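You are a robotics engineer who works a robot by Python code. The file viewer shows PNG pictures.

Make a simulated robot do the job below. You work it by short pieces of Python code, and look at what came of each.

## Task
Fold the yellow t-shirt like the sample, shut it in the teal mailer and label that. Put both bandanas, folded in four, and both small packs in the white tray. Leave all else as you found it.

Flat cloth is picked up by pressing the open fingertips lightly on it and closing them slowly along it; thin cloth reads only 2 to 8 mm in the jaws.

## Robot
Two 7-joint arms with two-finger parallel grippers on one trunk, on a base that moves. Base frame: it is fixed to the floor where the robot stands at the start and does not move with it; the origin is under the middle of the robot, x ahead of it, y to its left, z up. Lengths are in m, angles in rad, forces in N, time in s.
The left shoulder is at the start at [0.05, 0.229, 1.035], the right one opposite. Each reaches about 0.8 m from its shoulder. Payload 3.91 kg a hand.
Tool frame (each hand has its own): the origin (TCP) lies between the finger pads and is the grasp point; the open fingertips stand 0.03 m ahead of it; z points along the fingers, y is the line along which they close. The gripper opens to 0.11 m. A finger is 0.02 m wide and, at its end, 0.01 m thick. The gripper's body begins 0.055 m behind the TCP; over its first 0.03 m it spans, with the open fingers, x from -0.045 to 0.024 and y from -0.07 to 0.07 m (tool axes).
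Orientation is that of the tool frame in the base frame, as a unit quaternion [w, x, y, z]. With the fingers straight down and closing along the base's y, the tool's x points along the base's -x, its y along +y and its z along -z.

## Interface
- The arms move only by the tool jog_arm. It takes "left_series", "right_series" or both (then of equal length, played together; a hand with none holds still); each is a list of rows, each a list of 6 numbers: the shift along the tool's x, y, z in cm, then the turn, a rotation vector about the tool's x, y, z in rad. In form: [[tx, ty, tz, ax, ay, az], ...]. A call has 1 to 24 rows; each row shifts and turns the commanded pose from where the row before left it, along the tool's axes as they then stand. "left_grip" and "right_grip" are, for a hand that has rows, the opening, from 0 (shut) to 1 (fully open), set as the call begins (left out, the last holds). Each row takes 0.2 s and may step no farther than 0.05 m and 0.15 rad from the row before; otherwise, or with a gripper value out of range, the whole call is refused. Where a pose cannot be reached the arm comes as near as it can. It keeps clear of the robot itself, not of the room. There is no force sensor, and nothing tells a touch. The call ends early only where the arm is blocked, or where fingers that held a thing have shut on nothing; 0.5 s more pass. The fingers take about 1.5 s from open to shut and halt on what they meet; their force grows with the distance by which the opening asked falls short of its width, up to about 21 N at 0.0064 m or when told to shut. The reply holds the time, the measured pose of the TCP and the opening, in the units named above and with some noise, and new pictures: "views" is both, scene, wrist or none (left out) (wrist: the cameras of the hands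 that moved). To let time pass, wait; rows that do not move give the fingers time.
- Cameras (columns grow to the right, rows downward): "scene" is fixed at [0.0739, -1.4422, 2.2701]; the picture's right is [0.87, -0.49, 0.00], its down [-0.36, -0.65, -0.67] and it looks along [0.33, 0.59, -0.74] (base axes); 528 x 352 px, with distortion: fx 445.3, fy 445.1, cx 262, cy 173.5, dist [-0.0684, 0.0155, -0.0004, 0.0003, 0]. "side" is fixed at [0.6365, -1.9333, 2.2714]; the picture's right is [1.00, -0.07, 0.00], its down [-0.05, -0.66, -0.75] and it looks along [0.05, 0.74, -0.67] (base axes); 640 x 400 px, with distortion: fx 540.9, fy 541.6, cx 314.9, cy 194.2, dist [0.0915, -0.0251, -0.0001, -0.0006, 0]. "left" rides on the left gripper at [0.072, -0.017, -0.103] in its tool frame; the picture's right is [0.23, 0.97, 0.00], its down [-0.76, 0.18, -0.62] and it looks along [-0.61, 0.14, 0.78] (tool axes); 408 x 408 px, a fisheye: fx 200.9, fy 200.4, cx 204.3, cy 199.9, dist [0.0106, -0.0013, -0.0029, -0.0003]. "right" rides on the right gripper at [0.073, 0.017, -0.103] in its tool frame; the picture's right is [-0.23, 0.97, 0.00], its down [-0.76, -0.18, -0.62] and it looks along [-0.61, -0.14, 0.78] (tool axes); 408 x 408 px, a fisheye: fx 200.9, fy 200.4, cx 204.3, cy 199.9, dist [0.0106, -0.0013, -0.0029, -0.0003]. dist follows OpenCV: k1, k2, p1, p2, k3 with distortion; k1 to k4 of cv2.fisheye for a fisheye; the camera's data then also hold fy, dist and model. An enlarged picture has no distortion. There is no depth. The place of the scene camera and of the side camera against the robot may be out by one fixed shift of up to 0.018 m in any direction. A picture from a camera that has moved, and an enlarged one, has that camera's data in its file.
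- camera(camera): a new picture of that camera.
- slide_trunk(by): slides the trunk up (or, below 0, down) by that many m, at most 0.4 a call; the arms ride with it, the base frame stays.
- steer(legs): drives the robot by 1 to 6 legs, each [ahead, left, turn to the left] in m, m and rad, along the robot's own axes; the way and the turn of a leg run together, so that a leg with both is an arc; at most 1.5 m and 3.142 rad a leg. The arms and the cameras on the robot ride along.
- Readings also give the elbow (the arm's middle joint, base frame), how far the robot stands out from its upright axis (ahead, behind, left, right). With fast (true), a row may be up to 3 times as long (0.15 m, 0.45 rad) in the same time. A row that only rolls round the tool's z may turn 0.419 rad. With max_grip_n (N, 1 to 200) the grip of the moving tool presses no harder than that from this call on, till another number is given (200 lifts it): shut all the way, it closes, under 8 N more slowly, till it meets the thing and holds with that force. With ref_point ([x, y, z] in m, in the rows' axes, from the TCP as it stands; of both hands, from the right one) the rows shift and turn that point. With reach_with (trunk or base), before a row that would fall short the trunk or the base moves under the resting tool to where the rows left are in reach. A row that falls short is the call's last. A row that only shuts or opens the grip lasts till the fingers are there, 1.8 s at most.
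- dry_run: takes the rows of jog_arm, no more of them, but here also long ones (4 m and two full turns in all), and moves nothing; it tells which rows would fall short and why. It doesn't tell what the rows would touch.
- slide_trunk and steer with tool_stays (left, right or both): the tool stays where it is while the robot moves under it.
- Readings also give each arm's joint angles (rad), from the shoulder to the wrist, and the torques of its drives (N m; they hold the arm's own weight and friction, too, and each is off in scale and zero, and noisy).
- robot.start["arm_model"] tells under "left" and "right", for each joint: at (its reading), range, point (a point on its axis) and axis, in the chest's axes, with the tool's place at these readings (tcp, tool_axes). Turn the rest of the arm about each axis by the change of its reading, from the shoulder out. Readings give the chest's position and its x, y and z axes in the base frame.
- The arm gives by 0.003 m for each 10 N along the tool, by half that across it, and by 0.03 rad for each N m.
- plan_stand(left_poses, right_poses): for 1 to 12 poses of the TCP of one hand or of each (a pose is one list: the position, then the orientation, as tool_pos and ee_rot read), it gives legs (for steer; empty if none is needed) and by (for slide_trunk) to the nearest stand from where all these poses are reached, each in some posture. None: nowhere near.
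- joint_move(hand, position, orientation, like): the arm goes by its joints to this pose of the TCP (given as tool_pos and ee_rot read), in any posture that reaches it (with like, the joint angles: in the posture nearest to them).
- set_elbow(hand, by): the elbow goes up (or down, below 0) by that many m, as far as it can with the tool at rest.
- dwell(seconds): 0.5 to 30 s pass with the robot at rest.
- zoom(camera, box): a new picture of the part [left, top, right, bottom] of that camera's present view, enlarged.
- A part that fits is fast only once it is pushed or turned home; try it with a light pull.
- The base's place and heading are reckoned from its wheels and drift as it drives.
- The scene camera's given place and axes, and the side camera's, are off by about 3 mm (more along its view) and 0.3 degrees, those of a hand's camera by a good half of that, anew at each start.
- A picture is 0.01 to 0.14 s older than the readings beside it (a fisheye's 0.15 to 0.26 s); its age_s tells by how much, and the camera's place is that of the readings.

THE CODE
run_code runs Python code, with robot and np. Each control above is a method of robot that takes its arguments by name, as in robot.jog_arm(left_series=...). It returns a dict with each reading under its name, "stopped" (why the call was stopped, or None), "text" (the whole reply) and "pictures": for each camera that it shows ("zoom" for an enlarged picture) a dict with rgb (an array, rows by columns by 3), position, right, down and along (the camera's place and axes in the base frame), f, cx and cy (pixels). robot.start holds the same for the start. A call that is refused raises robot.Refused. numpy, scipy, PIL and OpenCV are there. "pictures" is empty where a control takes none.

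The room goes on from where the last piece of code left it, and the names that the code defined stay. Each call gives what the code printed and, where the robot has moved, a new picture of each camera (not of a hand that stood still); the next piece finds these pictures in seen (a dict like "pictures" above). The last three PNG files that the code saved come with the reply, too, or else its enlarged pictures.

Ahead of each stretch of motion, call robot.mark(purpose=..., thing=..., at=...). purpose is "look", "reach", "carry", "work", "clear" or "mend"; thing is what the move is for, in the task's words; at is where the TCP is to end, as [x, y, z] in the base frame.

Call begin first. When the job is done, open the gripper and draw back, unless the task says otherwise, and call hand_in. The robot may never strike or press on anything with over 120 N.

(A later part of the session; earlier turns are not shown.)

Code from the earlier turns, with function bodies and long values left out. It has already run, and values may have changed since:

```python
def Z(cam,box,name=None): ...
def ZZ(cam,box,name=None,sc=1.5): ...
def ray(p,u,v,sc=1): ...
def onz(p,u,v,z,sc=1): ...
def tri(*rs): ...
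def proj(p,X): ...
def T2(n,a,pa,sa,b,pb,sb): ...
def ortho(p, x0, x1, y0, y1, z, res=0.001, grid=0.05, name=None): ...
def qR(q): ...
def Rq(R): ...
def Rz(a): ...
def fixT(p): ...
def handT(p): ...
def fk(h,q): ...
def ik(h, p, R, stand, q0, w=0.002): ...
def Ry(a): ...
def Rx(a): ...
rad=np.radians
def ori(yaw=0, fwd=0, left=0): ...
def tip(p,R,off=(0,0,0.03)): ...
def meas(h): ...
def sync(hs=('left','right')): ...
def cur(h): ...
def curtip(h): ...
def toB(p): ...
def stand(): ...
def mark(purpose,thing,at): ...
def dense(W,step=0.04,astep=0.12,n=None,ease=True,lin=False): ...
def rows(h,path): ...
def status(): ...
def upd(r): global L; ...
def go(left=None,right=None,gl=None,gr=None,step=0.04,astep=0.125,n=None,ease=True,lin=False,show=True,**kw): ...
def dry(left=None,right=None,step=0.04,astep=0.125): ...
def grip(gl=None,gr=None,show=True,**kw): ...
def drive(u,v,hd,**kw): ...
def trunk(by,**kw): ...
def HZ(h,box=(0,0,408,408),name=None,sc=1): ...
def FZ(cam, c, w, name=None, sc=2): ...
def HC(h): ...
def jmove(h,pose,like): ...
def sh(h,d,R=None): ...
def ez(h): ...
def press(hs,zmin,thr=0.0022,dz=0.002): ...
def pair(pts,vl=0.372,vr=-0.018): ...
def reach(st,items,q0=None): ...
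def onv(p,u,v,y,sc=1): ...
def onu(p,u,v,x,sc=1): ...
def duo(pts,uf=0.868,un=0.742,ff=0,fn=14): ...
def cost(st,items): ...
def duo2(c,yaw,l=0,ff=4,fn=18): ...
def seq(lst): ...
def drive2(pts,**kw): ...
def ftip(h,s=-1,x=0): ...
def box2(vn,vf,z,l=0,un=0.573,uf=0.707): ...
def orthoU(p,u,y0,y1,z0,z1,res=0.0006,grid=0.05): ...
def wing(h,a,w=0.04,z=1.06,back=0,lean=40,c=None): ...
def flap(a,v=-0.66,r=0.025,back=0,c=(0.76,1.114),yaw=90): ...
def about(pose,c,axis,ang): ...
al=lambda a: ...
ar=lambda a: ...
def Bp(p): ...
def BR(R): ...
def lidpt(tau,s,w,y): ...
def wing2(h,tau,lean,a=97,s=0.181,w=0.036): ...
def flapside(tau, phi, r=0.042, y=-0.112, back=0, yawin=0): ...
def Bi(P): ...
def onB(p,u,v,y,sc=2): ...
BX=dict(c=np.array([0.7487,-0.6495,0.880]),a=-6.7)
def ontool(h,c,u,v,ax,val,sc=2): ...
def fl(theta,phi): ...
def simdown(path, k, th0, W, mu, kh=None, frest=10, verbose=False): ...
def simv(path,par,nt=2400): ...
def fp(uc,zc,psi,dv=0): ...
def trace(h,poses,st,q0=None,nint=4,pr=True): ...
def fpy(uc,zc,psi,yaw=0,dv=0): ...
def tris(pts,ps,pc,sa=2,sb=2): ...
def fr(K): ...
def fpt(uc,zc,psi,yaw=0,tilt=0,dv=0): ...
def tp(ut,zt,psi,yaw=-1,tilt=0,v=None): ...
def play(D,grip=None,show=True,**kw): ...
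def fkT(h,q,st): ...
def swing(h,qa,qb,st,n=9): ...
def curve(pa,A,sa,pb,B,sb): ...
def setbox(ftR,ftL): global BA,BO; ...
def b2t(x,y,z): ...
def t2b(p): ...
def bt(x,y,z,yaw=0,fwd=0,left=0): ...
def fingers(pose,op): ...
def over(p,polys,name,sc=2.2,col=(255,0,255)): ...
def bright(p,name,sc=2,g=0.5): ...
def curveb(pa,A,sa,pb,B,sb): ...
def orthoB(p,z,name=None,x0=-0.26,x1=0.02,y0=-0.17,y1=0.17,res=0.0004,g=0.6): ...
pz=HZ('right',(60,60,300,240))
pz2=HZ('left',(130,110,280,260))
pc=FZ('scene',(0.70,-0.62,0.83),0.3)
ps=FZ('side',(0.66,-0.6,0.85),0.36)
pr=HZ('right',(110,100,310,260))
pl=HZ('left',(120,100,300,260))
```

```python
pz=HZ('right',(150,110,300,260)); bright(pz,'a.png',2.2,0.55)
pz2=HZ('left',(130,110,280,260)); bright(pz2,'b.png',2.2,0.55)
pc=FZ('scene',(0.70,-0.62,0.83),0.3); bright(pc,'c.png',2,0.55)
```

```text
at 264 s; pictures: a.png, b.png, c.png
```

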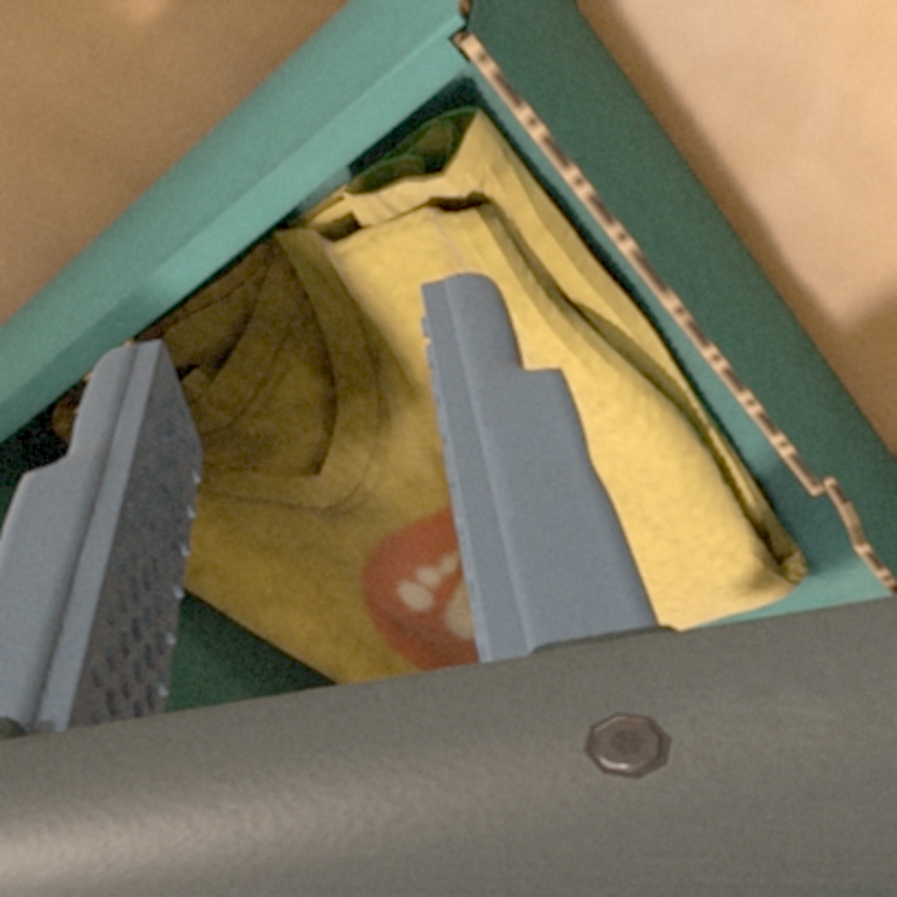

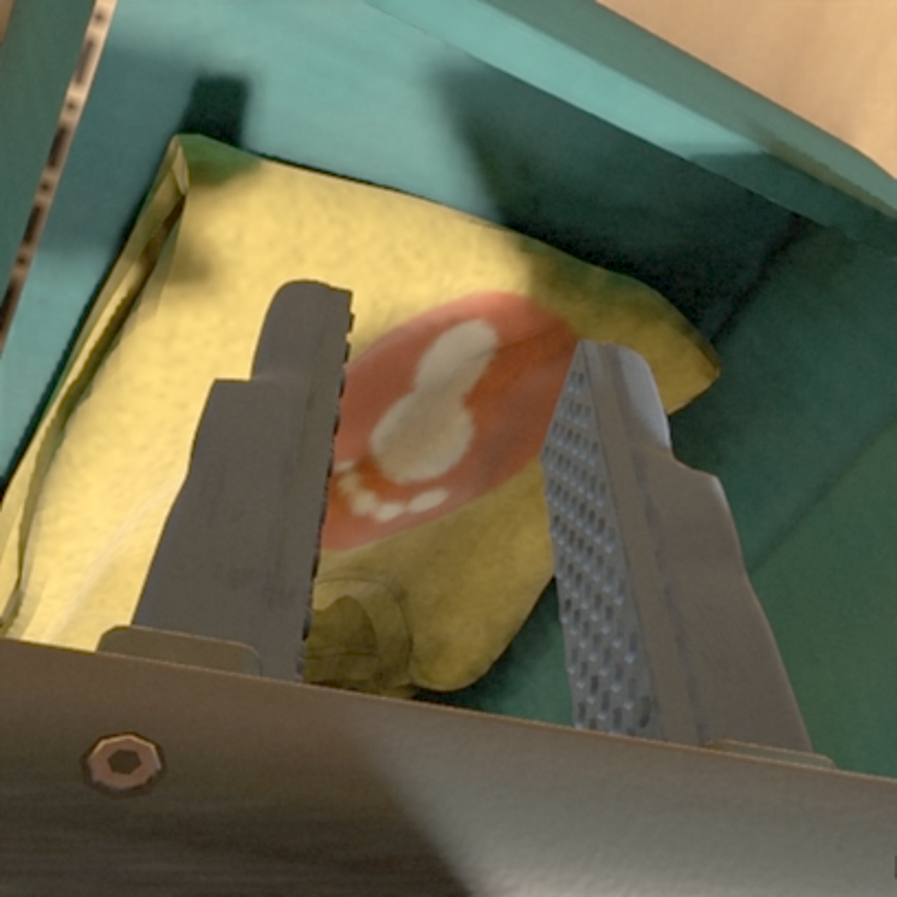

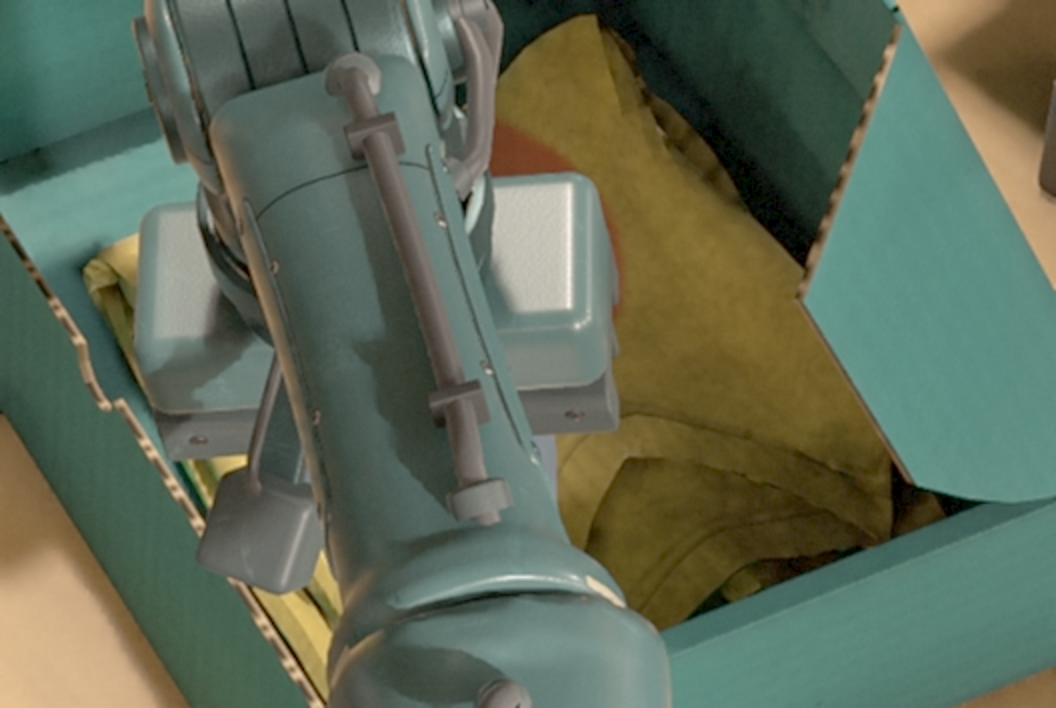

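```python
def tb(*rs):
    x,e=tri(*rs); return t2b(x).round(4),e
print('big toe',tb(ray(pz,417,596,2.2),ray(pz2,428,501,2.2)))
print('toe2',tb(ray(pz,428,574,2.2),ray(pz2,392,511,2.2)))
print('neck V',tb(ray(pz,321,473,2.2),ray(pc,627,457,2)),tb(ray(pz,321,473,2.2),ray(pz2,345,597,2.2)))
print('far fold corner',tb(ray(pz2,720,372,2.2),ray(pc,597,17,2)))
print('near fold corner',tb(ray(pz2,178,135,2.2),ray(pc,85,268,2)),tb(ray(pz2,178,135,2.2),ray(pz,805,565,2.2)))
print('far edge')
curveb(pz,[(190,594),(260,635),(335,684)],2.2,pc,[(597,17),(640,100),(680,170),(740,200),(805,268),(870,340)],2)
curveb(pz2,[(680,412),(552,575),(490,668)],2.2,pc,[(597,17),(640,100),(680,170),(740,200),(805,268),(870,340),(920,420)],2)
print('fold line'); curveb(pz2,[(300,168),(430,203),(540,243)],2.2,ps,[(450,262),(500,263),(620,267),(745,270),(900,275)],2)
print('near hem corner',t2b(onz(pz,478,108,0.815,2.2)),'near shoulder',t2b(onz(pz,485,207,0.822,2.2)),'neck pt',t2b(onz(pz,285,232,0.822,2.2)))
FZ('side',(0.98,-0.69,1.11),0.32,'a.png');
```

```text
big toe (array([-0.0955,  0.0043,  0.8333]), np.float64(0.0019))
toe2 (array([-0.1058, -0.0025,  0.8329]), np.float64(0.0016))
neck V (array([-0.0968, -0.0522,  0.8229]), np.float64(0.0014)) (array([-0.0971, -0.0533,  0.8221]), np.float64(0.0))
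far fold corner (array([-0.0331,  0.0828,  0.8427]), np.float64(0.0029))
near fold corner (array([-0.2022,  0.0842,  0.8148]), np.float64(0.0035)) (array([-0.203 ,  0.0831,  0.8111]), np.float64(0.0017))
far edge
  (190, 594) [854. 322.] [-0.018  -0.042   0.8327] 0.0001
  (260, 635) [783. 245.] [-0.0192 -0.0059  0.829 ] 0.0
  (335, 684) [681. 170.] [-0.0385  0.0218  0.8428] 0.0001
  (680, 412) [637.  95.] [-0.0298  0.0605  0.833 ] 0.0
  (552, 575) [876. 350.] [-0.0056 -0.0387  0.8102] 0.0
  (490, 668) [920. 420.] [-0.0184 -0.0786  0.8276] 0.0009
fold line
  (300, 168) [544. 264.] [-0.1763  0.0886  0.8179] 0.0
  (430, 203) [674. 268.] [-0.1377  0.0903  0.8144] 0.0001
  (540, 243) [807. 272.] [-0.0987  0.0898  0.8129] 0.0001
near hem corner [-0.213  -0.1186  0.815 ] near shoulder [-0.2007 -0.0986  0.822 ] neck pt [-0.1528 -0.1265  0.822 ]
at 264 s; pictures: a.png
```

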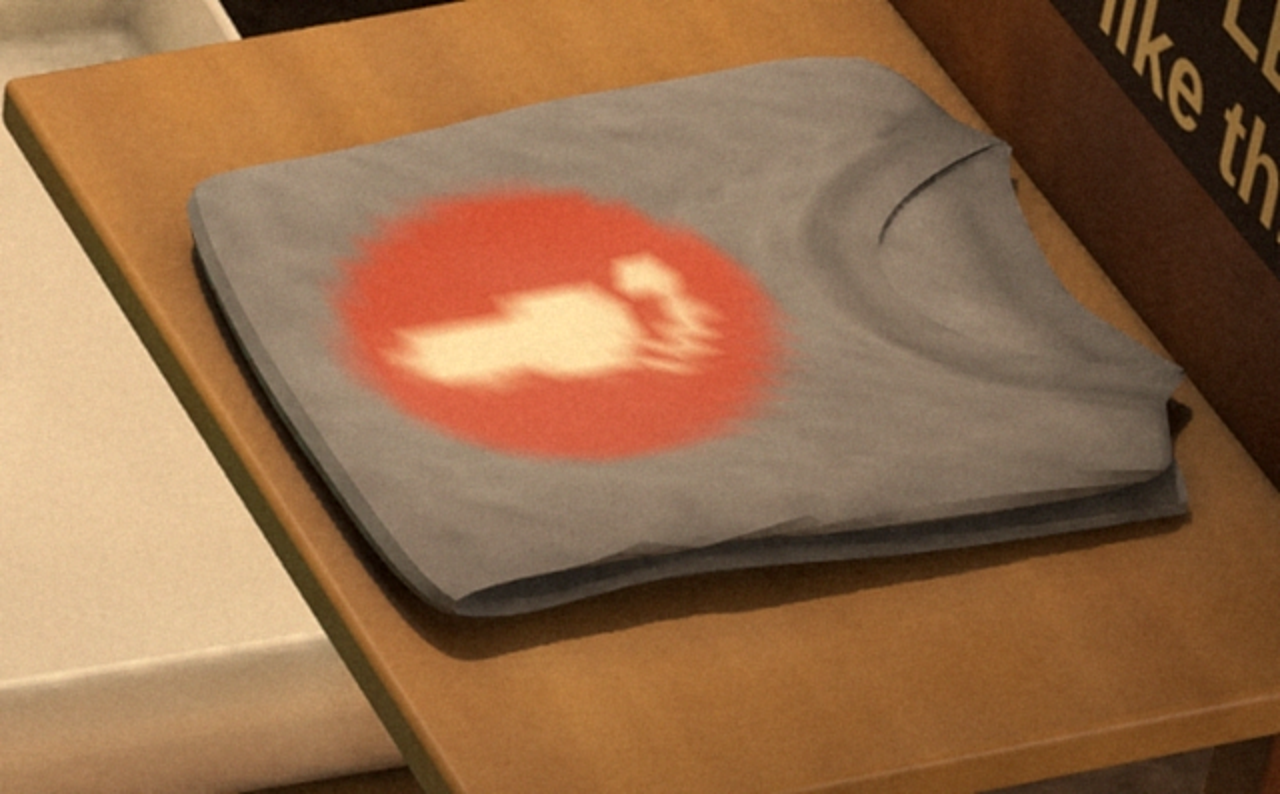

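```python
ps=FZ('side',(0.72,-0.62,1.0),0.62,'a.png'); pc=FZ('scene',(0.72,-0.62,1.0),0.62,'b.png')
```

```text
at 264 s; pictures: a.png, b.png
```

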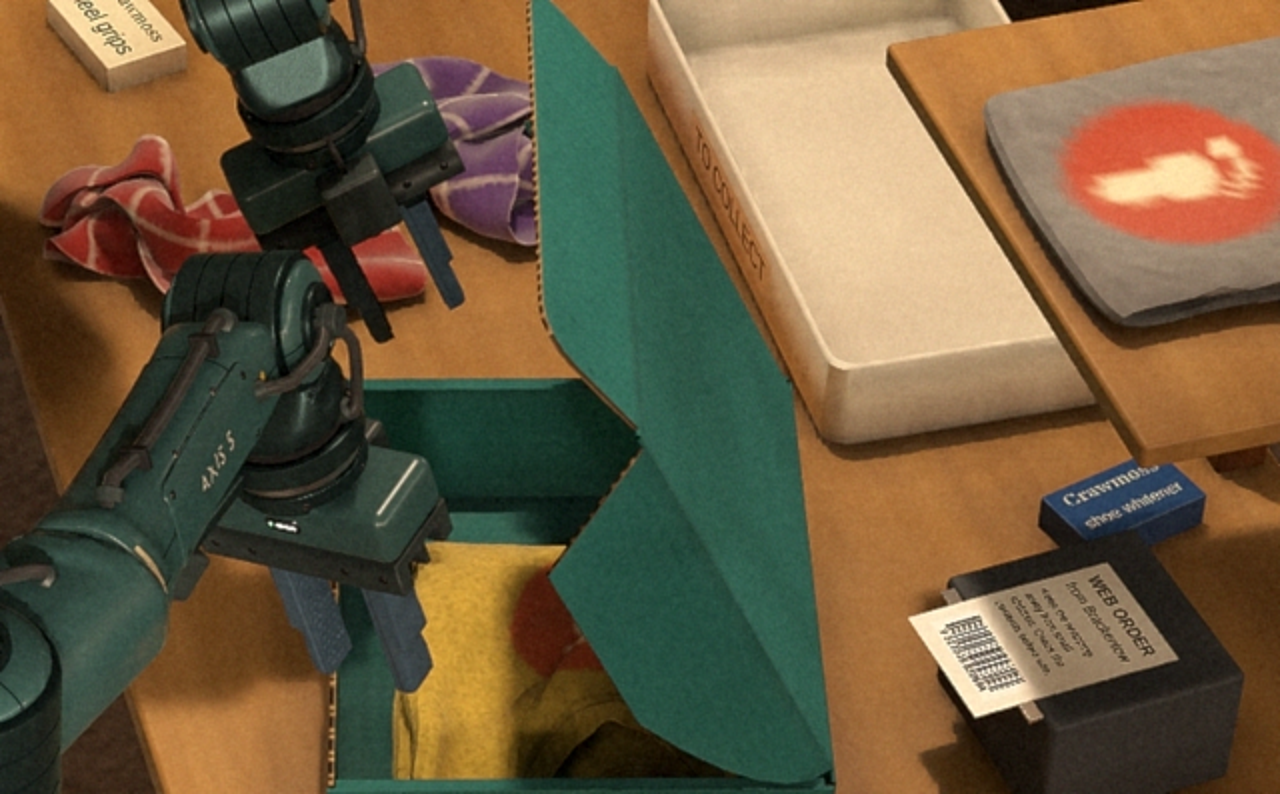

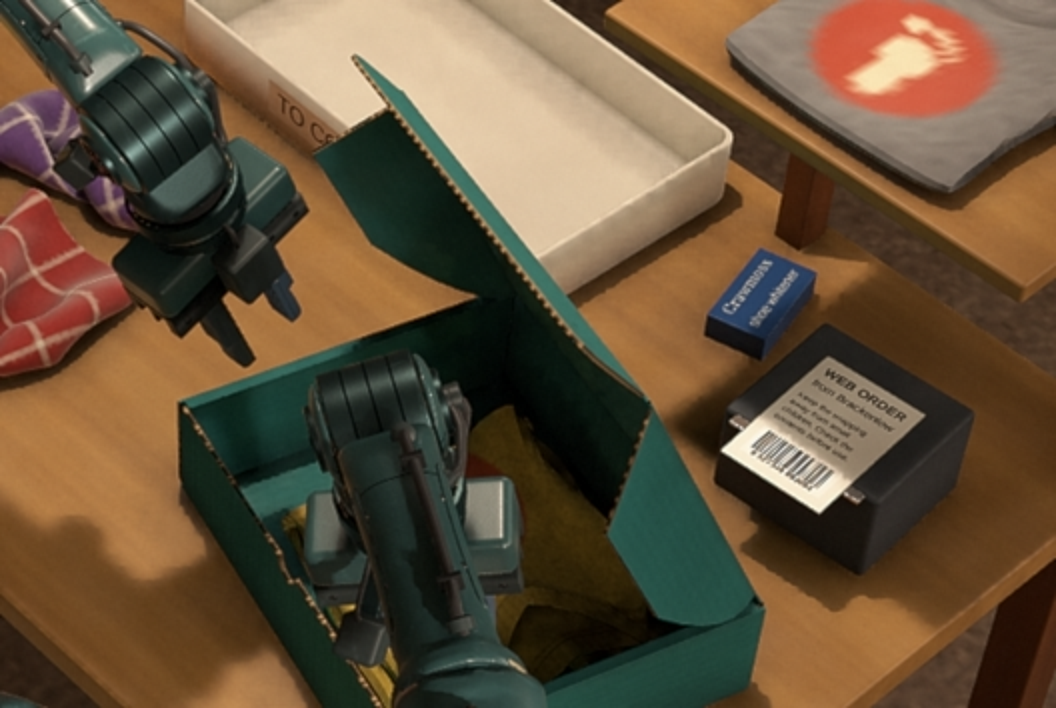

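```python
G={}
for k,(a,b) in {'creaseR':((639,433),(650,402)),'creaseL':((617,67),(405,92)),'wingR':((551,577),(607,533)),'wingRmid':((640,724),(657,617)),'hingeR':((832,772),(757,597))}.items():
    x,e=tri(ray(ps,*a,2),ray(pc,*b,2)); G[k]=t2b(x); print(k,G[k].round(4),e)
th=np.arctan2(G['creaseR'][2]-0.879,-G['creaseR'][0]); print('theta',np.degrees(th))
def lidc(p,th):
    d=p-np.array([0,0,0.879]); return np.array([-d[0]*np.cos(th)+d[2]*np.sin(th),d[1],-d[0]*np.sin(th)-d[2]*np.cos(th)])
for k in G: print(k,lidc(G[k],th).round(4))
def onplane(p,px,o,n,sc=2):
    a,d=ray(p,*px,sc); a=t2b(a); d=Rz(rad(BA)).T@d; return a+d*((o-a)@n)/(d@n)
e1=np.array([-np.cos(th),0,np.sin(th)]); n=np.cross(e1,G['wingR']-G['creaseR'])
for px in ((642,448),(551,577),(640,724),(680,750),(720,770),(760,781),(795,783),(820,778),(830,770)):
    c=lidc(onplane(ps,px,G['creaseR'],n),th); print(px,'a %.3f d %.3f'%(c[0],np.hypot(c[1]+0.1405,c[2])),c.round(3))
for px in ((600,394),(553,337)): c=lidc(onplane(ps,px,np.array([0,-0.137,0]),np.array([0,1.,0])),th); print('flap',c.round(4),np.degrees(np.arctan2(c[2],c[0]-0.236)))
for px in ((313,153),(372,243)):
    # left wing: known a
    a,d=ray(pc,*px,2); a=t2b(a); d=Rz(rad(BA)).T@d
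    ts=np.linspace(1,2,2000); C=np.array([lidc(a+t*d,th) for t in ts]); r=np.hypot(C[:,1]-0.1395,C[:,2]); i=np.where(np.diff(np.sign(r-0.068)))[0]; print('left wing',[(C[j].round(3),np.degrees(np.arctan2(C[j,2],C[j,1]-0.1395)).round()) for j in i])
for px in ((264,519),(280,560),(287,581),(297,580)): print('notch',onplane(pc,px,np.array([-0.24,0,0]),np.array([1.,0,0])).round(4))
```

```text
creaseR [-0.0975 -0.141   1.0949] 0.0
creaseL [-0.0952  0.1392  1.0929] 0.0002
wingR [-0.1363 -0.1718  1.0377] 0.0011
wingRmid [-0.0935 -0.1731  0.9447] 0.001
hingeR [ 0.002  -0.1445  0.8815] 0.0006
theta 65.69243724191317
creaseR [ 0.2369 -0.141   0.    ]
creaseL [ 0.2341  0.1392 -0.0013]
wingR [ 0.2007 -0.1718  0.0589]
wingRmid [ 0.0983 -0.1731  0.0582]
hingeR [ 0.0015 -0.1445 -0.0028]
(642, 448) a 0.229 d 0.002 [ 0.229 -0.142  0.002]
(551, 577) a 0.200 d 0.068 [ 0.2   -0.172  0.06 ]
(640, 724) a 0.096 d 0.067 [ 0.096 -0.172  0.059]
(680, 750) a 0.068 d 0.057 [ 0.068 -0.167  0.051]
(720, 770) a 0.042 d 0.046 [ 0.042 -0.162  0.04 ]
(760, 781) a 0.021 d 0.032 [ 0.021 -0.156  0.028]
(795, 783) a 0.006 d 0.017 [ 0.006 -0.149  0.015]
(820, 778) a -0.002 d 0.006 [-0.002 -0.143  0.005]
(830, 770) a -0.001 d 0.001 [-0.001 -0.141 -0.001]
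flap [ 0.2621 -0.137   0.0081] 17.177443481862174
flap [ 0.3009 -0.137   0.014 ] 12.125397667784402
left wing [(array([0.259, 0.12 , 0.065]), np.float64(107.0)), (array([0.203, 0.168, 0.062]), np.float64(65.0))]
left wing [(array([0.165, 0.115, 0.064]), np.float64(111.0)), (array([0.093, 0.173, 0.059]), np.float64(61.0))]
notch [-0.24    0.0295  0.894 ]
notch [-0.24    0.0074  0.8792]
notch [-0.24   -0.0024  0.8699]
notch [-0.24   -0.015   0.8845]
at 264 s; pictures: none, as the robot has not moved
```

```python
BX['c']=np.r_[BO[:2],0.880]; BX['a']=BA
def Dpt(theta,elev,s=0.05,y=0):
    # point on the flap's outer face; theta lid angle, elev flap elevation (0 = level toward the robot)
    t,e=rad(theta),rad(elev); C=np.array([-0.236*np.cos(t),y,0.8795+0.236*np.sin(t)])
    return C+s*np.array([-np.cos(e),0,np.sin(e)])+0.0015*np.array([np.sin(e),0,np.cos(e)])
def vb(D,lean,w=0.11,yaw=90,left=0):
    # pose with the inner edge of the near fingertip at D (box frame)
    R=ori(yaw,lean,left); c=np.array(D)+(w/2)*np.array([np.cos(rad(lean)),0,np.sin(rad(lean))])
    return tip(b2t(*c),Rz(rad(BA))@R)
Pw=[vb(Dpt(50,36)+[0,0,0.02],10),vb(Dpt(25,5),18),vb(Dpt(2,-20),22),vb(Dpt(4.5,-75),31),vb(Dpt(17.5,-84),18),vb(Dpt(13,-84),15)]
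Bw=[bt(0.02,0.2,0.92,-150,15),bt(0.018,0.0,0.90,-180,15),bt(0.018,0.0,0.858,-180,15)]
for st in ([0.156,-0.461,rad(-13),1.205],[0.156,-0.461,rad(-25),1.205],[0.156,-0.461,rad(-35),1.205],[0.13,-0.455,rad(-30),1.2]):
    st=np.array(st); print(st)
    trace('right',Pw,st,q0=[1.6,0.7,-1.8,1.8,1.5,-1.2,-0.4],nint=1); trace('left',Bw,st,q0=[1.6,0.4,-1.9,1.6,1.4,-1.1,-1.2],nint=1)
    print('   pusher wrist in base axes',[ (Rz(st[2]).T@(p-0.19*R[:,2]-np.r_[st[:2],0])).round(2) for p,R in Pw[2:4]])
```

```text
[ 0.156  -0.461  -0.2269  1.205 ]
    [ 0.673 -0.602  1.12 ] [ 1.9   0.21 -1.64  1.29  1.72 -1.59 -0.45] 0.0000 elb [ 0.43 -0.8   1.3 ]
    [ 0.602 -0.582  1.002] [ 1.76  0.32 -1.76  1.82  1.4  -1.4   0.  ] 0.0000 elb [ 0.42 -0.84  1.26]
    [ 0.581 -0.576  0.893] [ 1.57  0.28 -1.92  1.88  1.06 -1.3   0.22] 0.0000 elb [ 0.43 -0.83  1.2 ]
    [ 0.61  -0.584  0.878] [ 1.53  0.25 -1.99  1.85  0.85 -1.29  0.3 ] 0.0000 elb [ 0.44 -0.82  1.19]
    [ 0.632 -0.59   0.918] [ 1.58  0.29 -1.82  1.67  1.23 -1.29 -0.05] 0.0000 elb [ 0.43 -0.83  1.2 ]
    [ 0.628 -0.589  0.897] [ 1.54  0.28 -1.83  1.63  1.25 -1.27 -0.09] 0.0000 elb [ 0.43 -0.83  1.19]
    [ 0.878 -0.451  0.92 ] [ 1.49  0.15 -1.73  0.5   1.6  -1.17 -2.29] 0.0002 elb [ 0.56 -0.29  1.18]
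    [ 0.823 -0.643  0.9  ] [ 1.42 -0.34 -1.77  0.13  1.57 -1.09 -2.67] 0.0241 elb [ 0.5  -0.43  1.16]
    [ 0.823 -0.643  0.858] [ 1.35 -0.34 -1.79  0.13  1.56 -1.01 -2.66] 0.0302 elb [ 0.5  -0.43  1.14]
   pusher wrist in base axes [array([ 0.36, -0.01,  1.1 ]), array([ 0.36, -0.01,  1.07])]
[ 0.156  -0.461  -0.4363  1.205 ]
    [ 0.673 -0.602  1.12 ] [ 1.88 -0.12 -1.6   0.98  1.72 -1.58 -0.63] 0.0001 elb [ 0.39 -0.76  1.3 ]
    [ 0.602 -0.582  1.002] [ 1.74  0.06 -1.73  1.62  1.42 -1.36 -0.15] 0.0000 elb [ 0.38 -0.82  1.25]
    [ 0.581 -0.576  0.893] [ 1.56  0.04 -1.91  1.7   1.11 -1.24  0.07] 0.0000 elb [ 0.39 -0.81  1.2 ]
    [ 0.61  -0.584  0.878] [ 1.53  0.02 -1.97  1.66  0.9  -1.2   0.16] 0.0000 elb [ 0.39 -0.81  1.18]
    [ 0.632 -0.59   0.918] [ 1.55  0.02 -1.8   1.45  1.26 -1.26 -0.22] 0.0000 elb [ 0.39 -0.81  1.19]
    [ 0.628 -0.589  0.897] [ 1.51  0.   -1.8   1.4   1.29 -1.25 -0.26] 0.0000 elb [ 0.39 -0.8   1.18]
    [ 0.878 -0.451  0.92 ] [ 1.56  0.62 -1.83  1.    1.56 -1.12 -2.03] 0.0001 elb [ 0.61 -0.24  1.2 ]
    [ 0.823 -0.643  0.9  ] [ 1.49  0.08 -1.83  0.6   1.56 -1.15 -2.41] 0.0001 elb [ 0.58 -0.4   1.17]
    [ 0.823 -0.643  0.858] [ 1.4   0.02 -1.83  0.46  1.56 -1.09 -2.47] 0.0000 elb [ 0.57 -0.42  1.15]
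   pusher wrist in base axes [array([0.35, 0.06, 1.1 ]), array([0.35, 0.06, 1.07])]
[ 0.156  -0.461  -0.6109  1.205 ]
    [ 0.673 -0.602  1.12 ] [ 1.88 -0.36 -1.57  0.75  1.72 -1.56 -0.79] 0.0075 elb [ 0.36 -0.73  1.29]
    [ 0.602 -0.582  1.002] [ 1.74 -0.15 -1.72  1.44  1.46 -1.32 -0.28] 0.0000 elb [ 0.35 -0.8   1.25]
    [ 0.581 -0.576  0.893] [ 1.57 -0.16 -1.92  1.54  1.17 -1.17 -0.06] 0.0000 elb [ 0.35 -0.8   1.2 ]
    [ 0.61  -0.584  0.878] [ 1.54 -0.19 -1.98  1.5   0.97 -1.11  0.04] 0.0000 elb [ 0.36 -0.79  1.19]
    [ 0.632 -0.59   0.918] [ 1.54 -0.21 -1.8   1.25  1.31 -1.23 -0.36] 0.0000 elb [ 0.36 -0.78  1.19]
    [ 0.628 -0.589  0.897] [ 1.5  -0.23 -1.81  1.19  1.34 -1.23 -0.41] 0.0000 elb [ 0.36 -0.77  1.18]
    [ 0.878 -0.451  0.92 ] [ 1.62  0.94 -1.9   1.25  1.52 -1.1  -1.92] 0.0000 elb [ 0.63 -0.22  1.21]
    [ 0.823 -0.643  0.9  ] [ 1.55  0.44 -1.89  1.    1.52 -1.13 -2.19] 0.0000 elb [ 0.63 -0.37  1.19]
    [ 0.823 -0.643  0.858] [ 1.47  0.41 -1.9   0.93  1.5  -1.06 -2.2 ] 0.0000 elb [ 0.63 -0.38  1.17]
   pusher wrist in base axes [array([0.34, 0.12, 1.1 ]), array([0.34, 0.12, 1.07])]
[ 0.13   -0.455  -0.5236  1.2   ]
    [ 0.673 -0.602  1.12 ] [ 1.86 -0.36 -1.57  0.59  1.7  -1.6  -0.87] 0.0033 elb [ 0.36 -0.7   1.28]
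    [ 0.602 -0.582  1.002] [ 1.72 -0.08 -1.7   1.41  1.44 -1.35 -0.31] 0.0000 elb [ 0.34 -0.79  1.24]
    [ 0.581 -0.576  0.893] [ 1.55 -0.08 -1.88  1.51  1.16 -1.2  -0.1 ] 0.0000 elb [ 0.35 -0.8   1.19]
    [ 0.61  -0.584  0.878] [ 1.52 -0.1  -1.94  1.48  0.96 -1.14  0.  ] 0.0000 elb [ 0.35 -0.79  1.18]
    [ 0.632 -0.59   0.918] [ 1.53 -0.14 -1.76  1.21  1.3  -1.25 -0.39] 0.0000 elb [ 0.35 -0.78  1.18]
    [ 0.628 -0.589  0.897] [ 1.48 -0.16 -1.77  1.16  1.33 -1.25 -0.44] 0.0000 elb [ 0.35 -0.77  1.17]
    [ 0.878 -0.451  0.92 ] [ 1.56  0.7  -1.82  0.95  1.58 -1.13 -2.08] 0.0001 elb [ 0.6  -0.25  1.19]
    [ 0.823 -0.643  0.9  ] [ 1.49  0.16 -1.81  0.55  1.58 -1.16 -2.46] 0.0001 elb [ 0.57 -0.41  1.17]
    [ 0.823 -0.643  0.858] [ 1.4   0.09 -1.81  0.4   1.59 -1.1  -2.53] 0.0000 elb [ 0.56 -0.43  1.14]
   pusher wrist in base axes [array([0.37, 0.1 , 1.1 ]), array([0.37, 0.1 , 1.07])]
at 264 s; pictures: none, as the robot has not moved
```

```python
def back(pose,d): return (pose[0]-pose[1][:,2]*d,pose[1])
W={}
for h in ('left','right'):
    W[h]=[back(wing2(h,24.3,23,63,0.178,0.044),0.055),wing2(h,24.3,23,63,0.178,0.044),wing2(h,15,23,70,0.178,0.044),wing2(h,15,23,96,0.178,0.044),wing2(h,38,23,95,0.178,0.044)]
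    print([t2b(p+0.03*R[:,2]).round(3) for p,R in W[h]]); trace(h,W[h],stand(),nint=2)
print(t2b(curtip('left')),t2b(curtip('right')))
```

```text
[array([-0.147,  0.169,  1.064]), array([-0.109,  0.159,  1.026]), array([-0.086,  0.154,  1.041]), array([-0.088,  0.134,  1.041]), array([-0.144,  0.135,  0.993])]
    [ 0.708 -0.436  1.064] [ 1.81  0.91 -1.79  2.12  0.97 -1.02  0.86] 0.0000 elb [ 0.5  -0.07  1.24]
    [ 0.743 -0.456  1.026] [ 1.71  0.81 -1.82  1.96  0.89 -0.94  0.87] 0.0000 elb [ 0.52 -0.09  1.23]
    [ 0.764 -0.467  1.041] [ 1.75  0.7  -1.76  1.76  1.18 -1.04  0.8 ] 0.0000 elb [ 0.54 -0.12  1.24]
    [ 0.756 -0.485  1.041] [ 1.74  0.55 -1.74  1.74  1.05 -1.26  1.38] 0.0000 elb [ 0.55 -0.17  1.24]
    [ 0.702 -0.47   0.993] [ 1.53  0.65 -1.89  2.13  0.26 -1.39  1.84] 0.0000 elb [ 0.55 -0.14  1.18]
[array([-0.147, -0.169,  1.064]), array([-0.109, -0.159,  1.026]), array([-0.086, -0.154,  1.041]), array([-0.088, -0.134,  1.041]), array([-0.144, -0.135,  0.993])]
    [ 0.618 -0.762  1.064] [ 1.57  1.05 -1.51  2.2   0.92 -1.17  0.81] 0.0000 elb [ 0.26 -0.99  1.2 ]
    [ 0.658 -0.762  1.026] [ 1.5   0.95 -1.56  2.04  0.83 -1.08  0.81] 0.0000 elb [ 0.29 -0.97  1.19]
    [ 0.681 -0.764  1.041] [ 1.56  0.84 -1.51  1.85  1.07 -1.2   0.78] 0.0000 elb [ 0.32 -0.96  1.2 ]
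    [ 0.684 -0.744  1.041] [ 1.55  0.68 -1.5   1.83  0.93 -1.43  1.33] 0.0000 elb [ 0.36 -0.93  1.2 ]
    [ 0.63  -0.73   0.993] [ 1.32  0.78 -1.68  2.21  0.19 -1.48  1.72] 0.0000 elb [ 0.33 -0.95  1.14]
[-0.2   0.12  0.95] [-0.22 -0.15  0.96]
at 264 s; pictures: none, as the robot has not moved
```

```python
mark('reach','teal mailer',W['right'][1][0])
go(left=[back(W['left'][0],0.045),W['left'][0]],right=[back(W['right'][0],0.045),W['right'][0]],gl=0.03,gr=0.03)
pr=HZ('right',(110,60,300,250)); pl=HZ('left',(110,60,300,250))
def wingpoly(sg,tau,a):
    o=[]
    for s,d in ((0.229,0),(0.2,0.068),(0.096,0.067),(0.042,0.046),(0.006,0.017),(0,0)):
        o.append(Bp(Ry(-rad(tau))@np.array([-d*np.sin(rad(a)),sg*(0.1395+d*np.cos(rad(a))),s])))
    return o
over(pr,[wingpoly(-1,24.3,63)]+fingers(W['right'][1],0.03),'a.png'); over(pl,[wingpoly(1,24.3,63)]+fingers(W['left'][1],0.03),'b.png')
```

```text
L tip [ 0.7087 -0.4362  1.063 ] err mm [ 0.4  0.2 -1.3] ang 0.002 open 0.0304 q [ 1.85  0.89 -1.84  2.12  0.97 -1.    0.9 ] tq [12.14, -0.38, 8.95, -0.49, -0.48, 0.26, -0.08]
R tip [ 0.619  -0.7617  1.063 ] err mm [ 0.7 -0.2 -1.4] ang 0.004 open 0.0301 q [ 1.59  1.06 -1.54  2.2   0.92 -1.16  0.81] tq [9.5, -1.43, 4.71, 0.89, -0.6, 0.23, 0.08]
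stand [ 0.1559 -0.4613 -0.2245  1.2007] clock 266.4
at 266 s; pictures: scene, right, left, side, a.png, b.png
```

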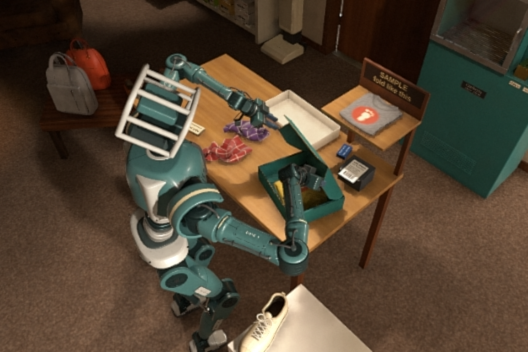

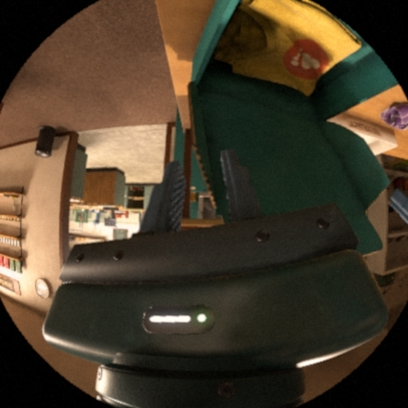

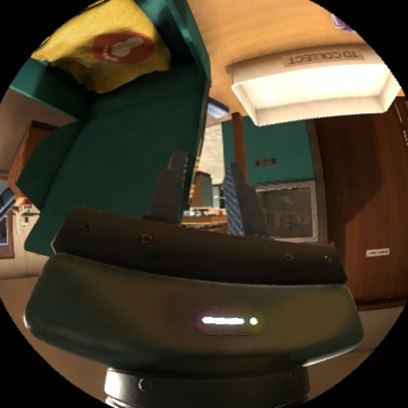

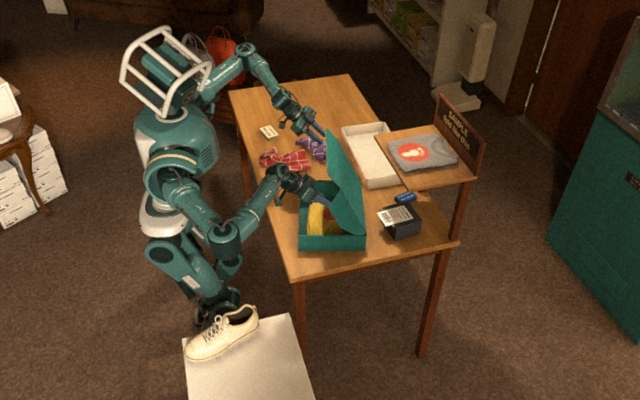

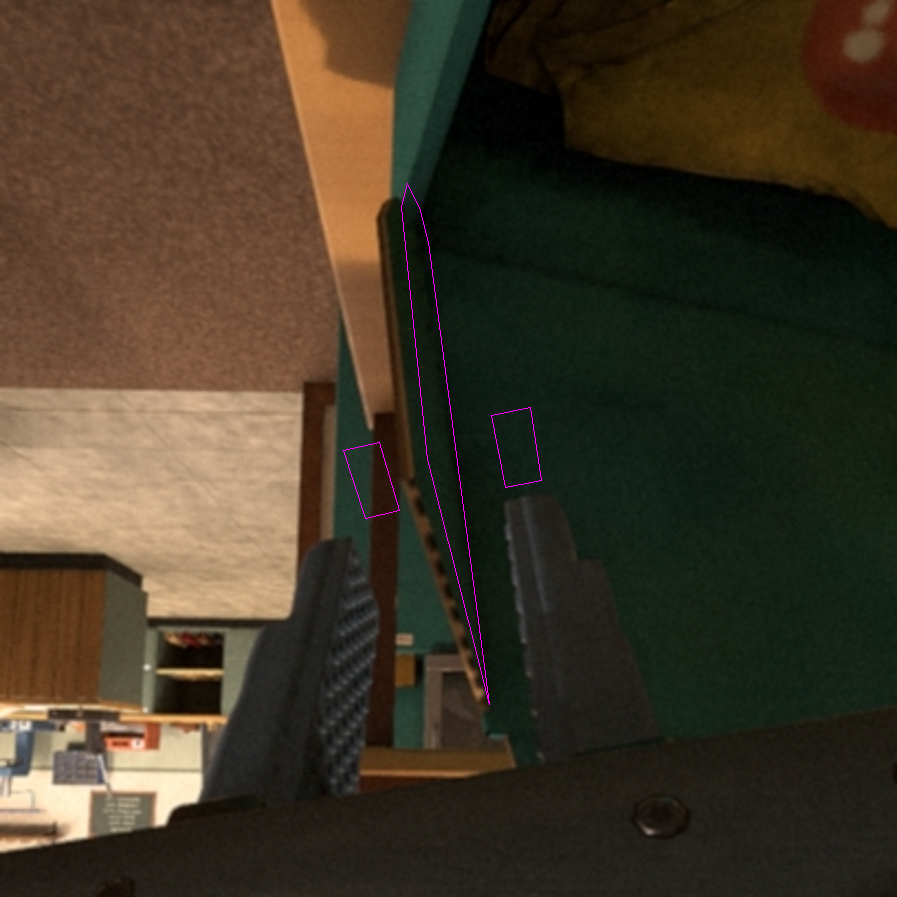

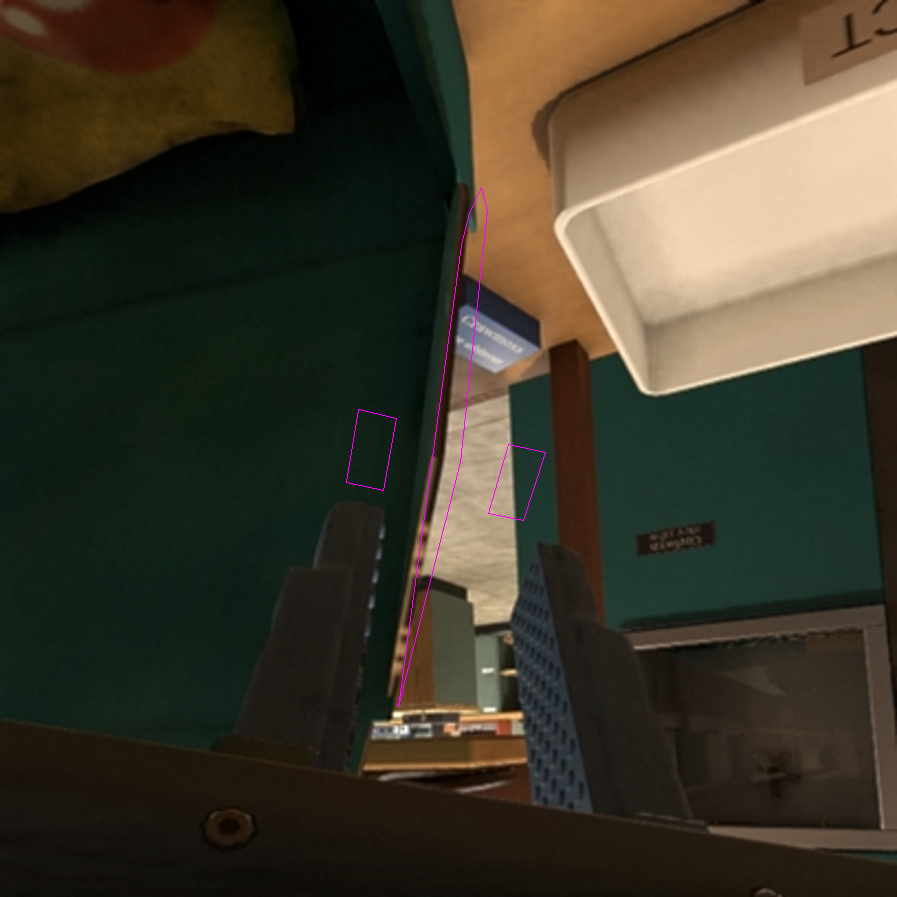

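```python
BO=b2t(0,-0.004,0); BX['c']=np.r_[BO[:2],0.880]
def both(f): return dict(left=f('left'),right=f('right'))
go(**both(lambda h:[wing2(h,24.3,23,63,0.178,0.044)]),step=0.025,show=False)
grip(0,0,max_grip_n=13)
mark('work','teal mailer',wing2('right',15,23,96,0.178,0.044)[0])
go(**both(lambda h:[wing2(h,17,23,66,0.178,0.044),wing2(h,15,23,80,0.178,0.044),wing2(h,15,23,97,0.178,0.044)]),step=0.015,astep=0.09)
pr=HZ('right',(110,20,330,240),'a.png',2); pl=HZ('left',(80,20,300,240),'b.png',2); pc=FZ('scene',(0.72,-0.62,0.97),0.55,'c.png')
```

```text
L tip [ 0.7421 -0.4602  1.0251] err mm [ 0.6 -0.2 -0.9] ang 0.006 open 0.0028 q [ 1.74  0.78 -1.85  1.96  0.89 -0.93  0.91] tq [13.63, 0.22, 9.69, -0.62, -0.39, 0.2, -0.18]
R tip [ 0.6573 -0.7662  1.0242] err mm [ 0.6  0.2 -1.9] ang 0.004 open 0.0028 q [ 1.5   0.98 -1.57  2.05  0.83 -1.06  0.79] tq [11.62, -1.01, 5.44, 1.34, -0.53, 0.32, 0.15]
stand [ 0.1559 -0.4613 -0.2245  1.2007] clock 268.9
L tip [ 0.7563 -0.4897  1.0396] err mm [ 1.5  0.3 -1. ] ang 0.007 open 0.0028 q [ 1.78  0.52 -1.8   1.73  1.08 -1.23  1.44] tq [15.38, -1.09, 10.49, -1.08, -0.45, 0.63, -0.16]
R tip [ 0.6839 -0.7487  1.0394] err mm [ 0.4 -1.3 -1.3] ang 0.005 open 0.0028 q [ 1.56  0.7  -1.52  1.85  0.94 -1.42  1.36] tq [13.68, -2.52, 6.44, 1.76, -0.46, 0.74, -0.05]
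stand [ 0.1559 -0.4613 -0.2245  1.202 ] clock 271.0
at 271 s; pictures: scene, right, left, side, a.png, b.png, c.png
```

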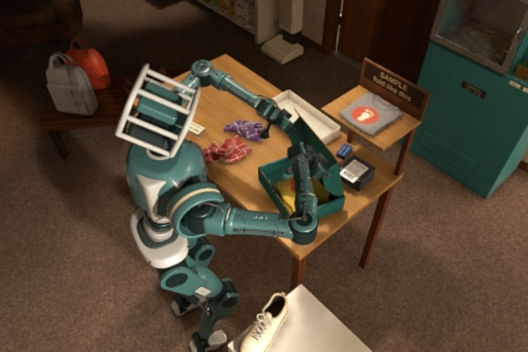

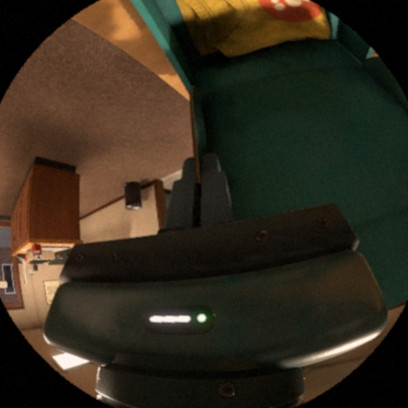

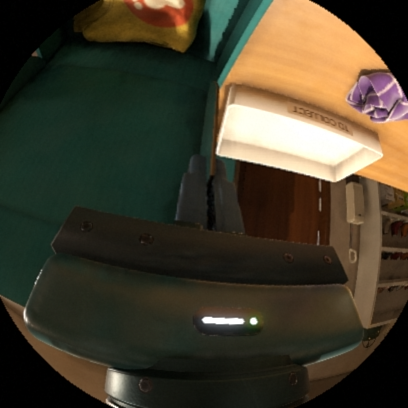

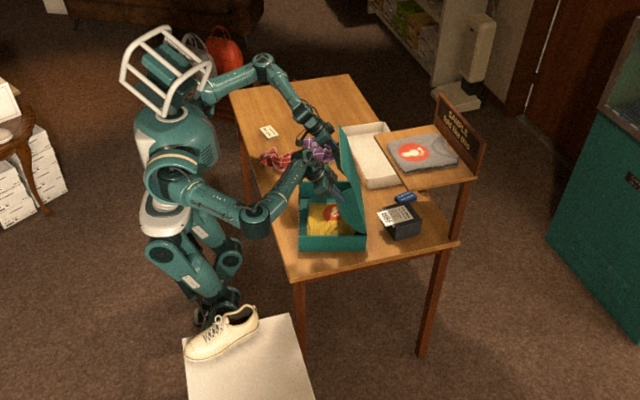

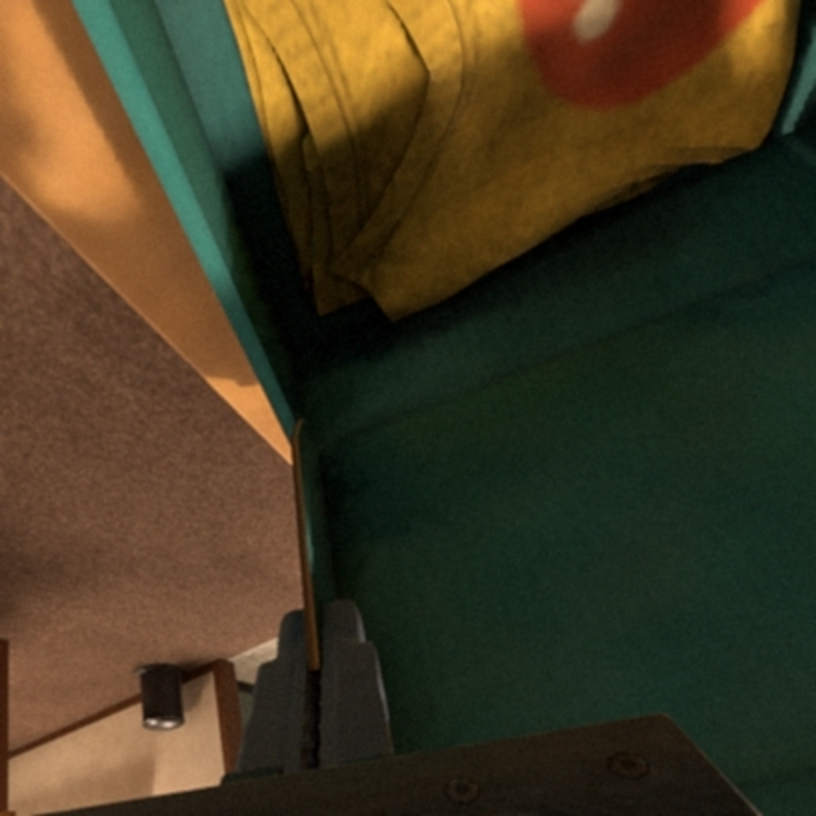

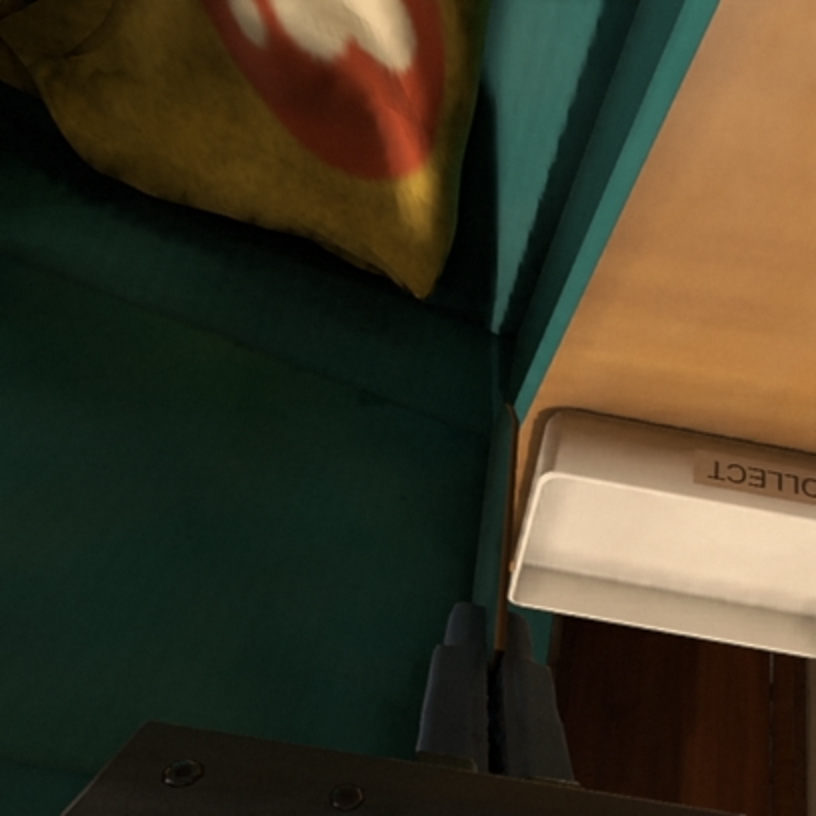

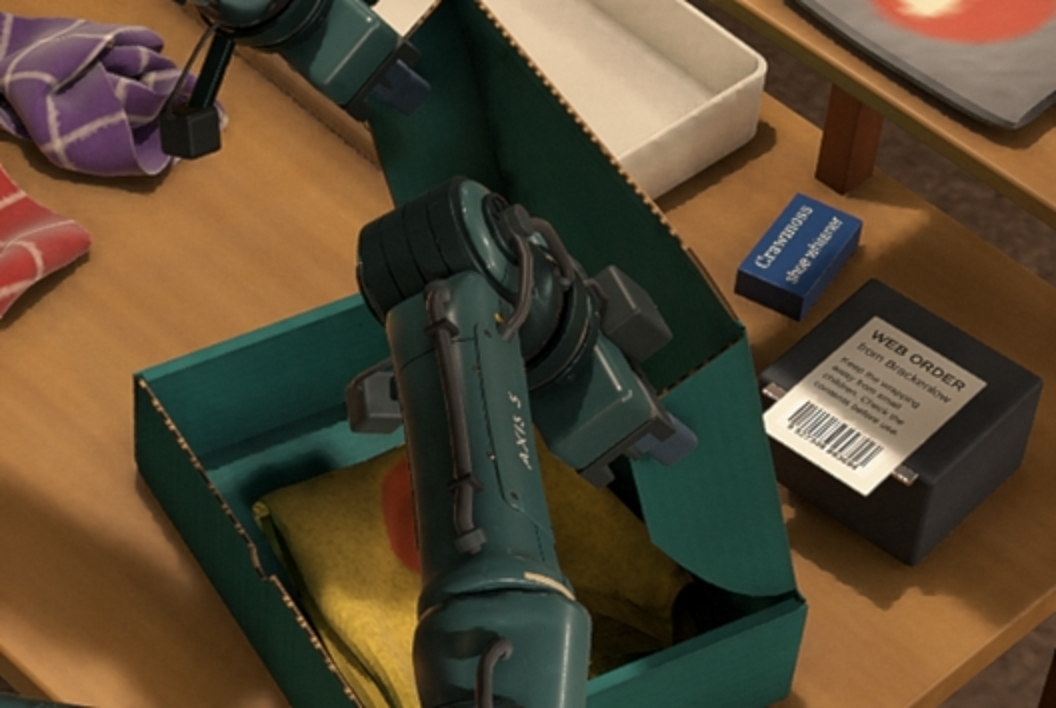

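```python
f=lambda h:[wing2(h,18,23,101,0.178,0.044),wing2(h,30,23,100,0.178,0.044),wing2(h,43,21,94,0.178,0.044)]
r=dry(**both(f))
if 'short' not in r['text']:
    go(**both(f),step=0.02,astep=0.08)
    pr=HZ('right',(110,0,350,240),'a.png',2); pl=HZ('left',(60,0,300,240),'b.png',2); ps=FZ('side',(0.68,-0.62,0.95),0.55,'c.png')
```

```text
rows 6 every row is in reach
L tip [ 0.6932 -0.4696  0.9807] err mm [0.6 0.7 0.4] ang 0.010 open 0.0028 q [ 1.61  0.58 -2.06  2.15  0.18 -1.42  2.01] tq [12.43, -1.74, 8.31, 2.72, -0.53, 0.59, -0.25]
R tip [ 0.6205 -0.7335  0.9808] err mm [ 0.5 -1.2  0.4] ang 0.011 open 0.0028 q [ 1.34  0.81 -1.8   2.24  0.06 -1.47  1.81] tq [9.83, -1.77, 4.14, 4.33, -0.9, 0.8, -0.02]
stand [ 0.1559 -0.4613 -0.2245  1.2013] clock 273.1
at 273 s; pictures: scene, right, left, side, a.png, b.png, c.png
```

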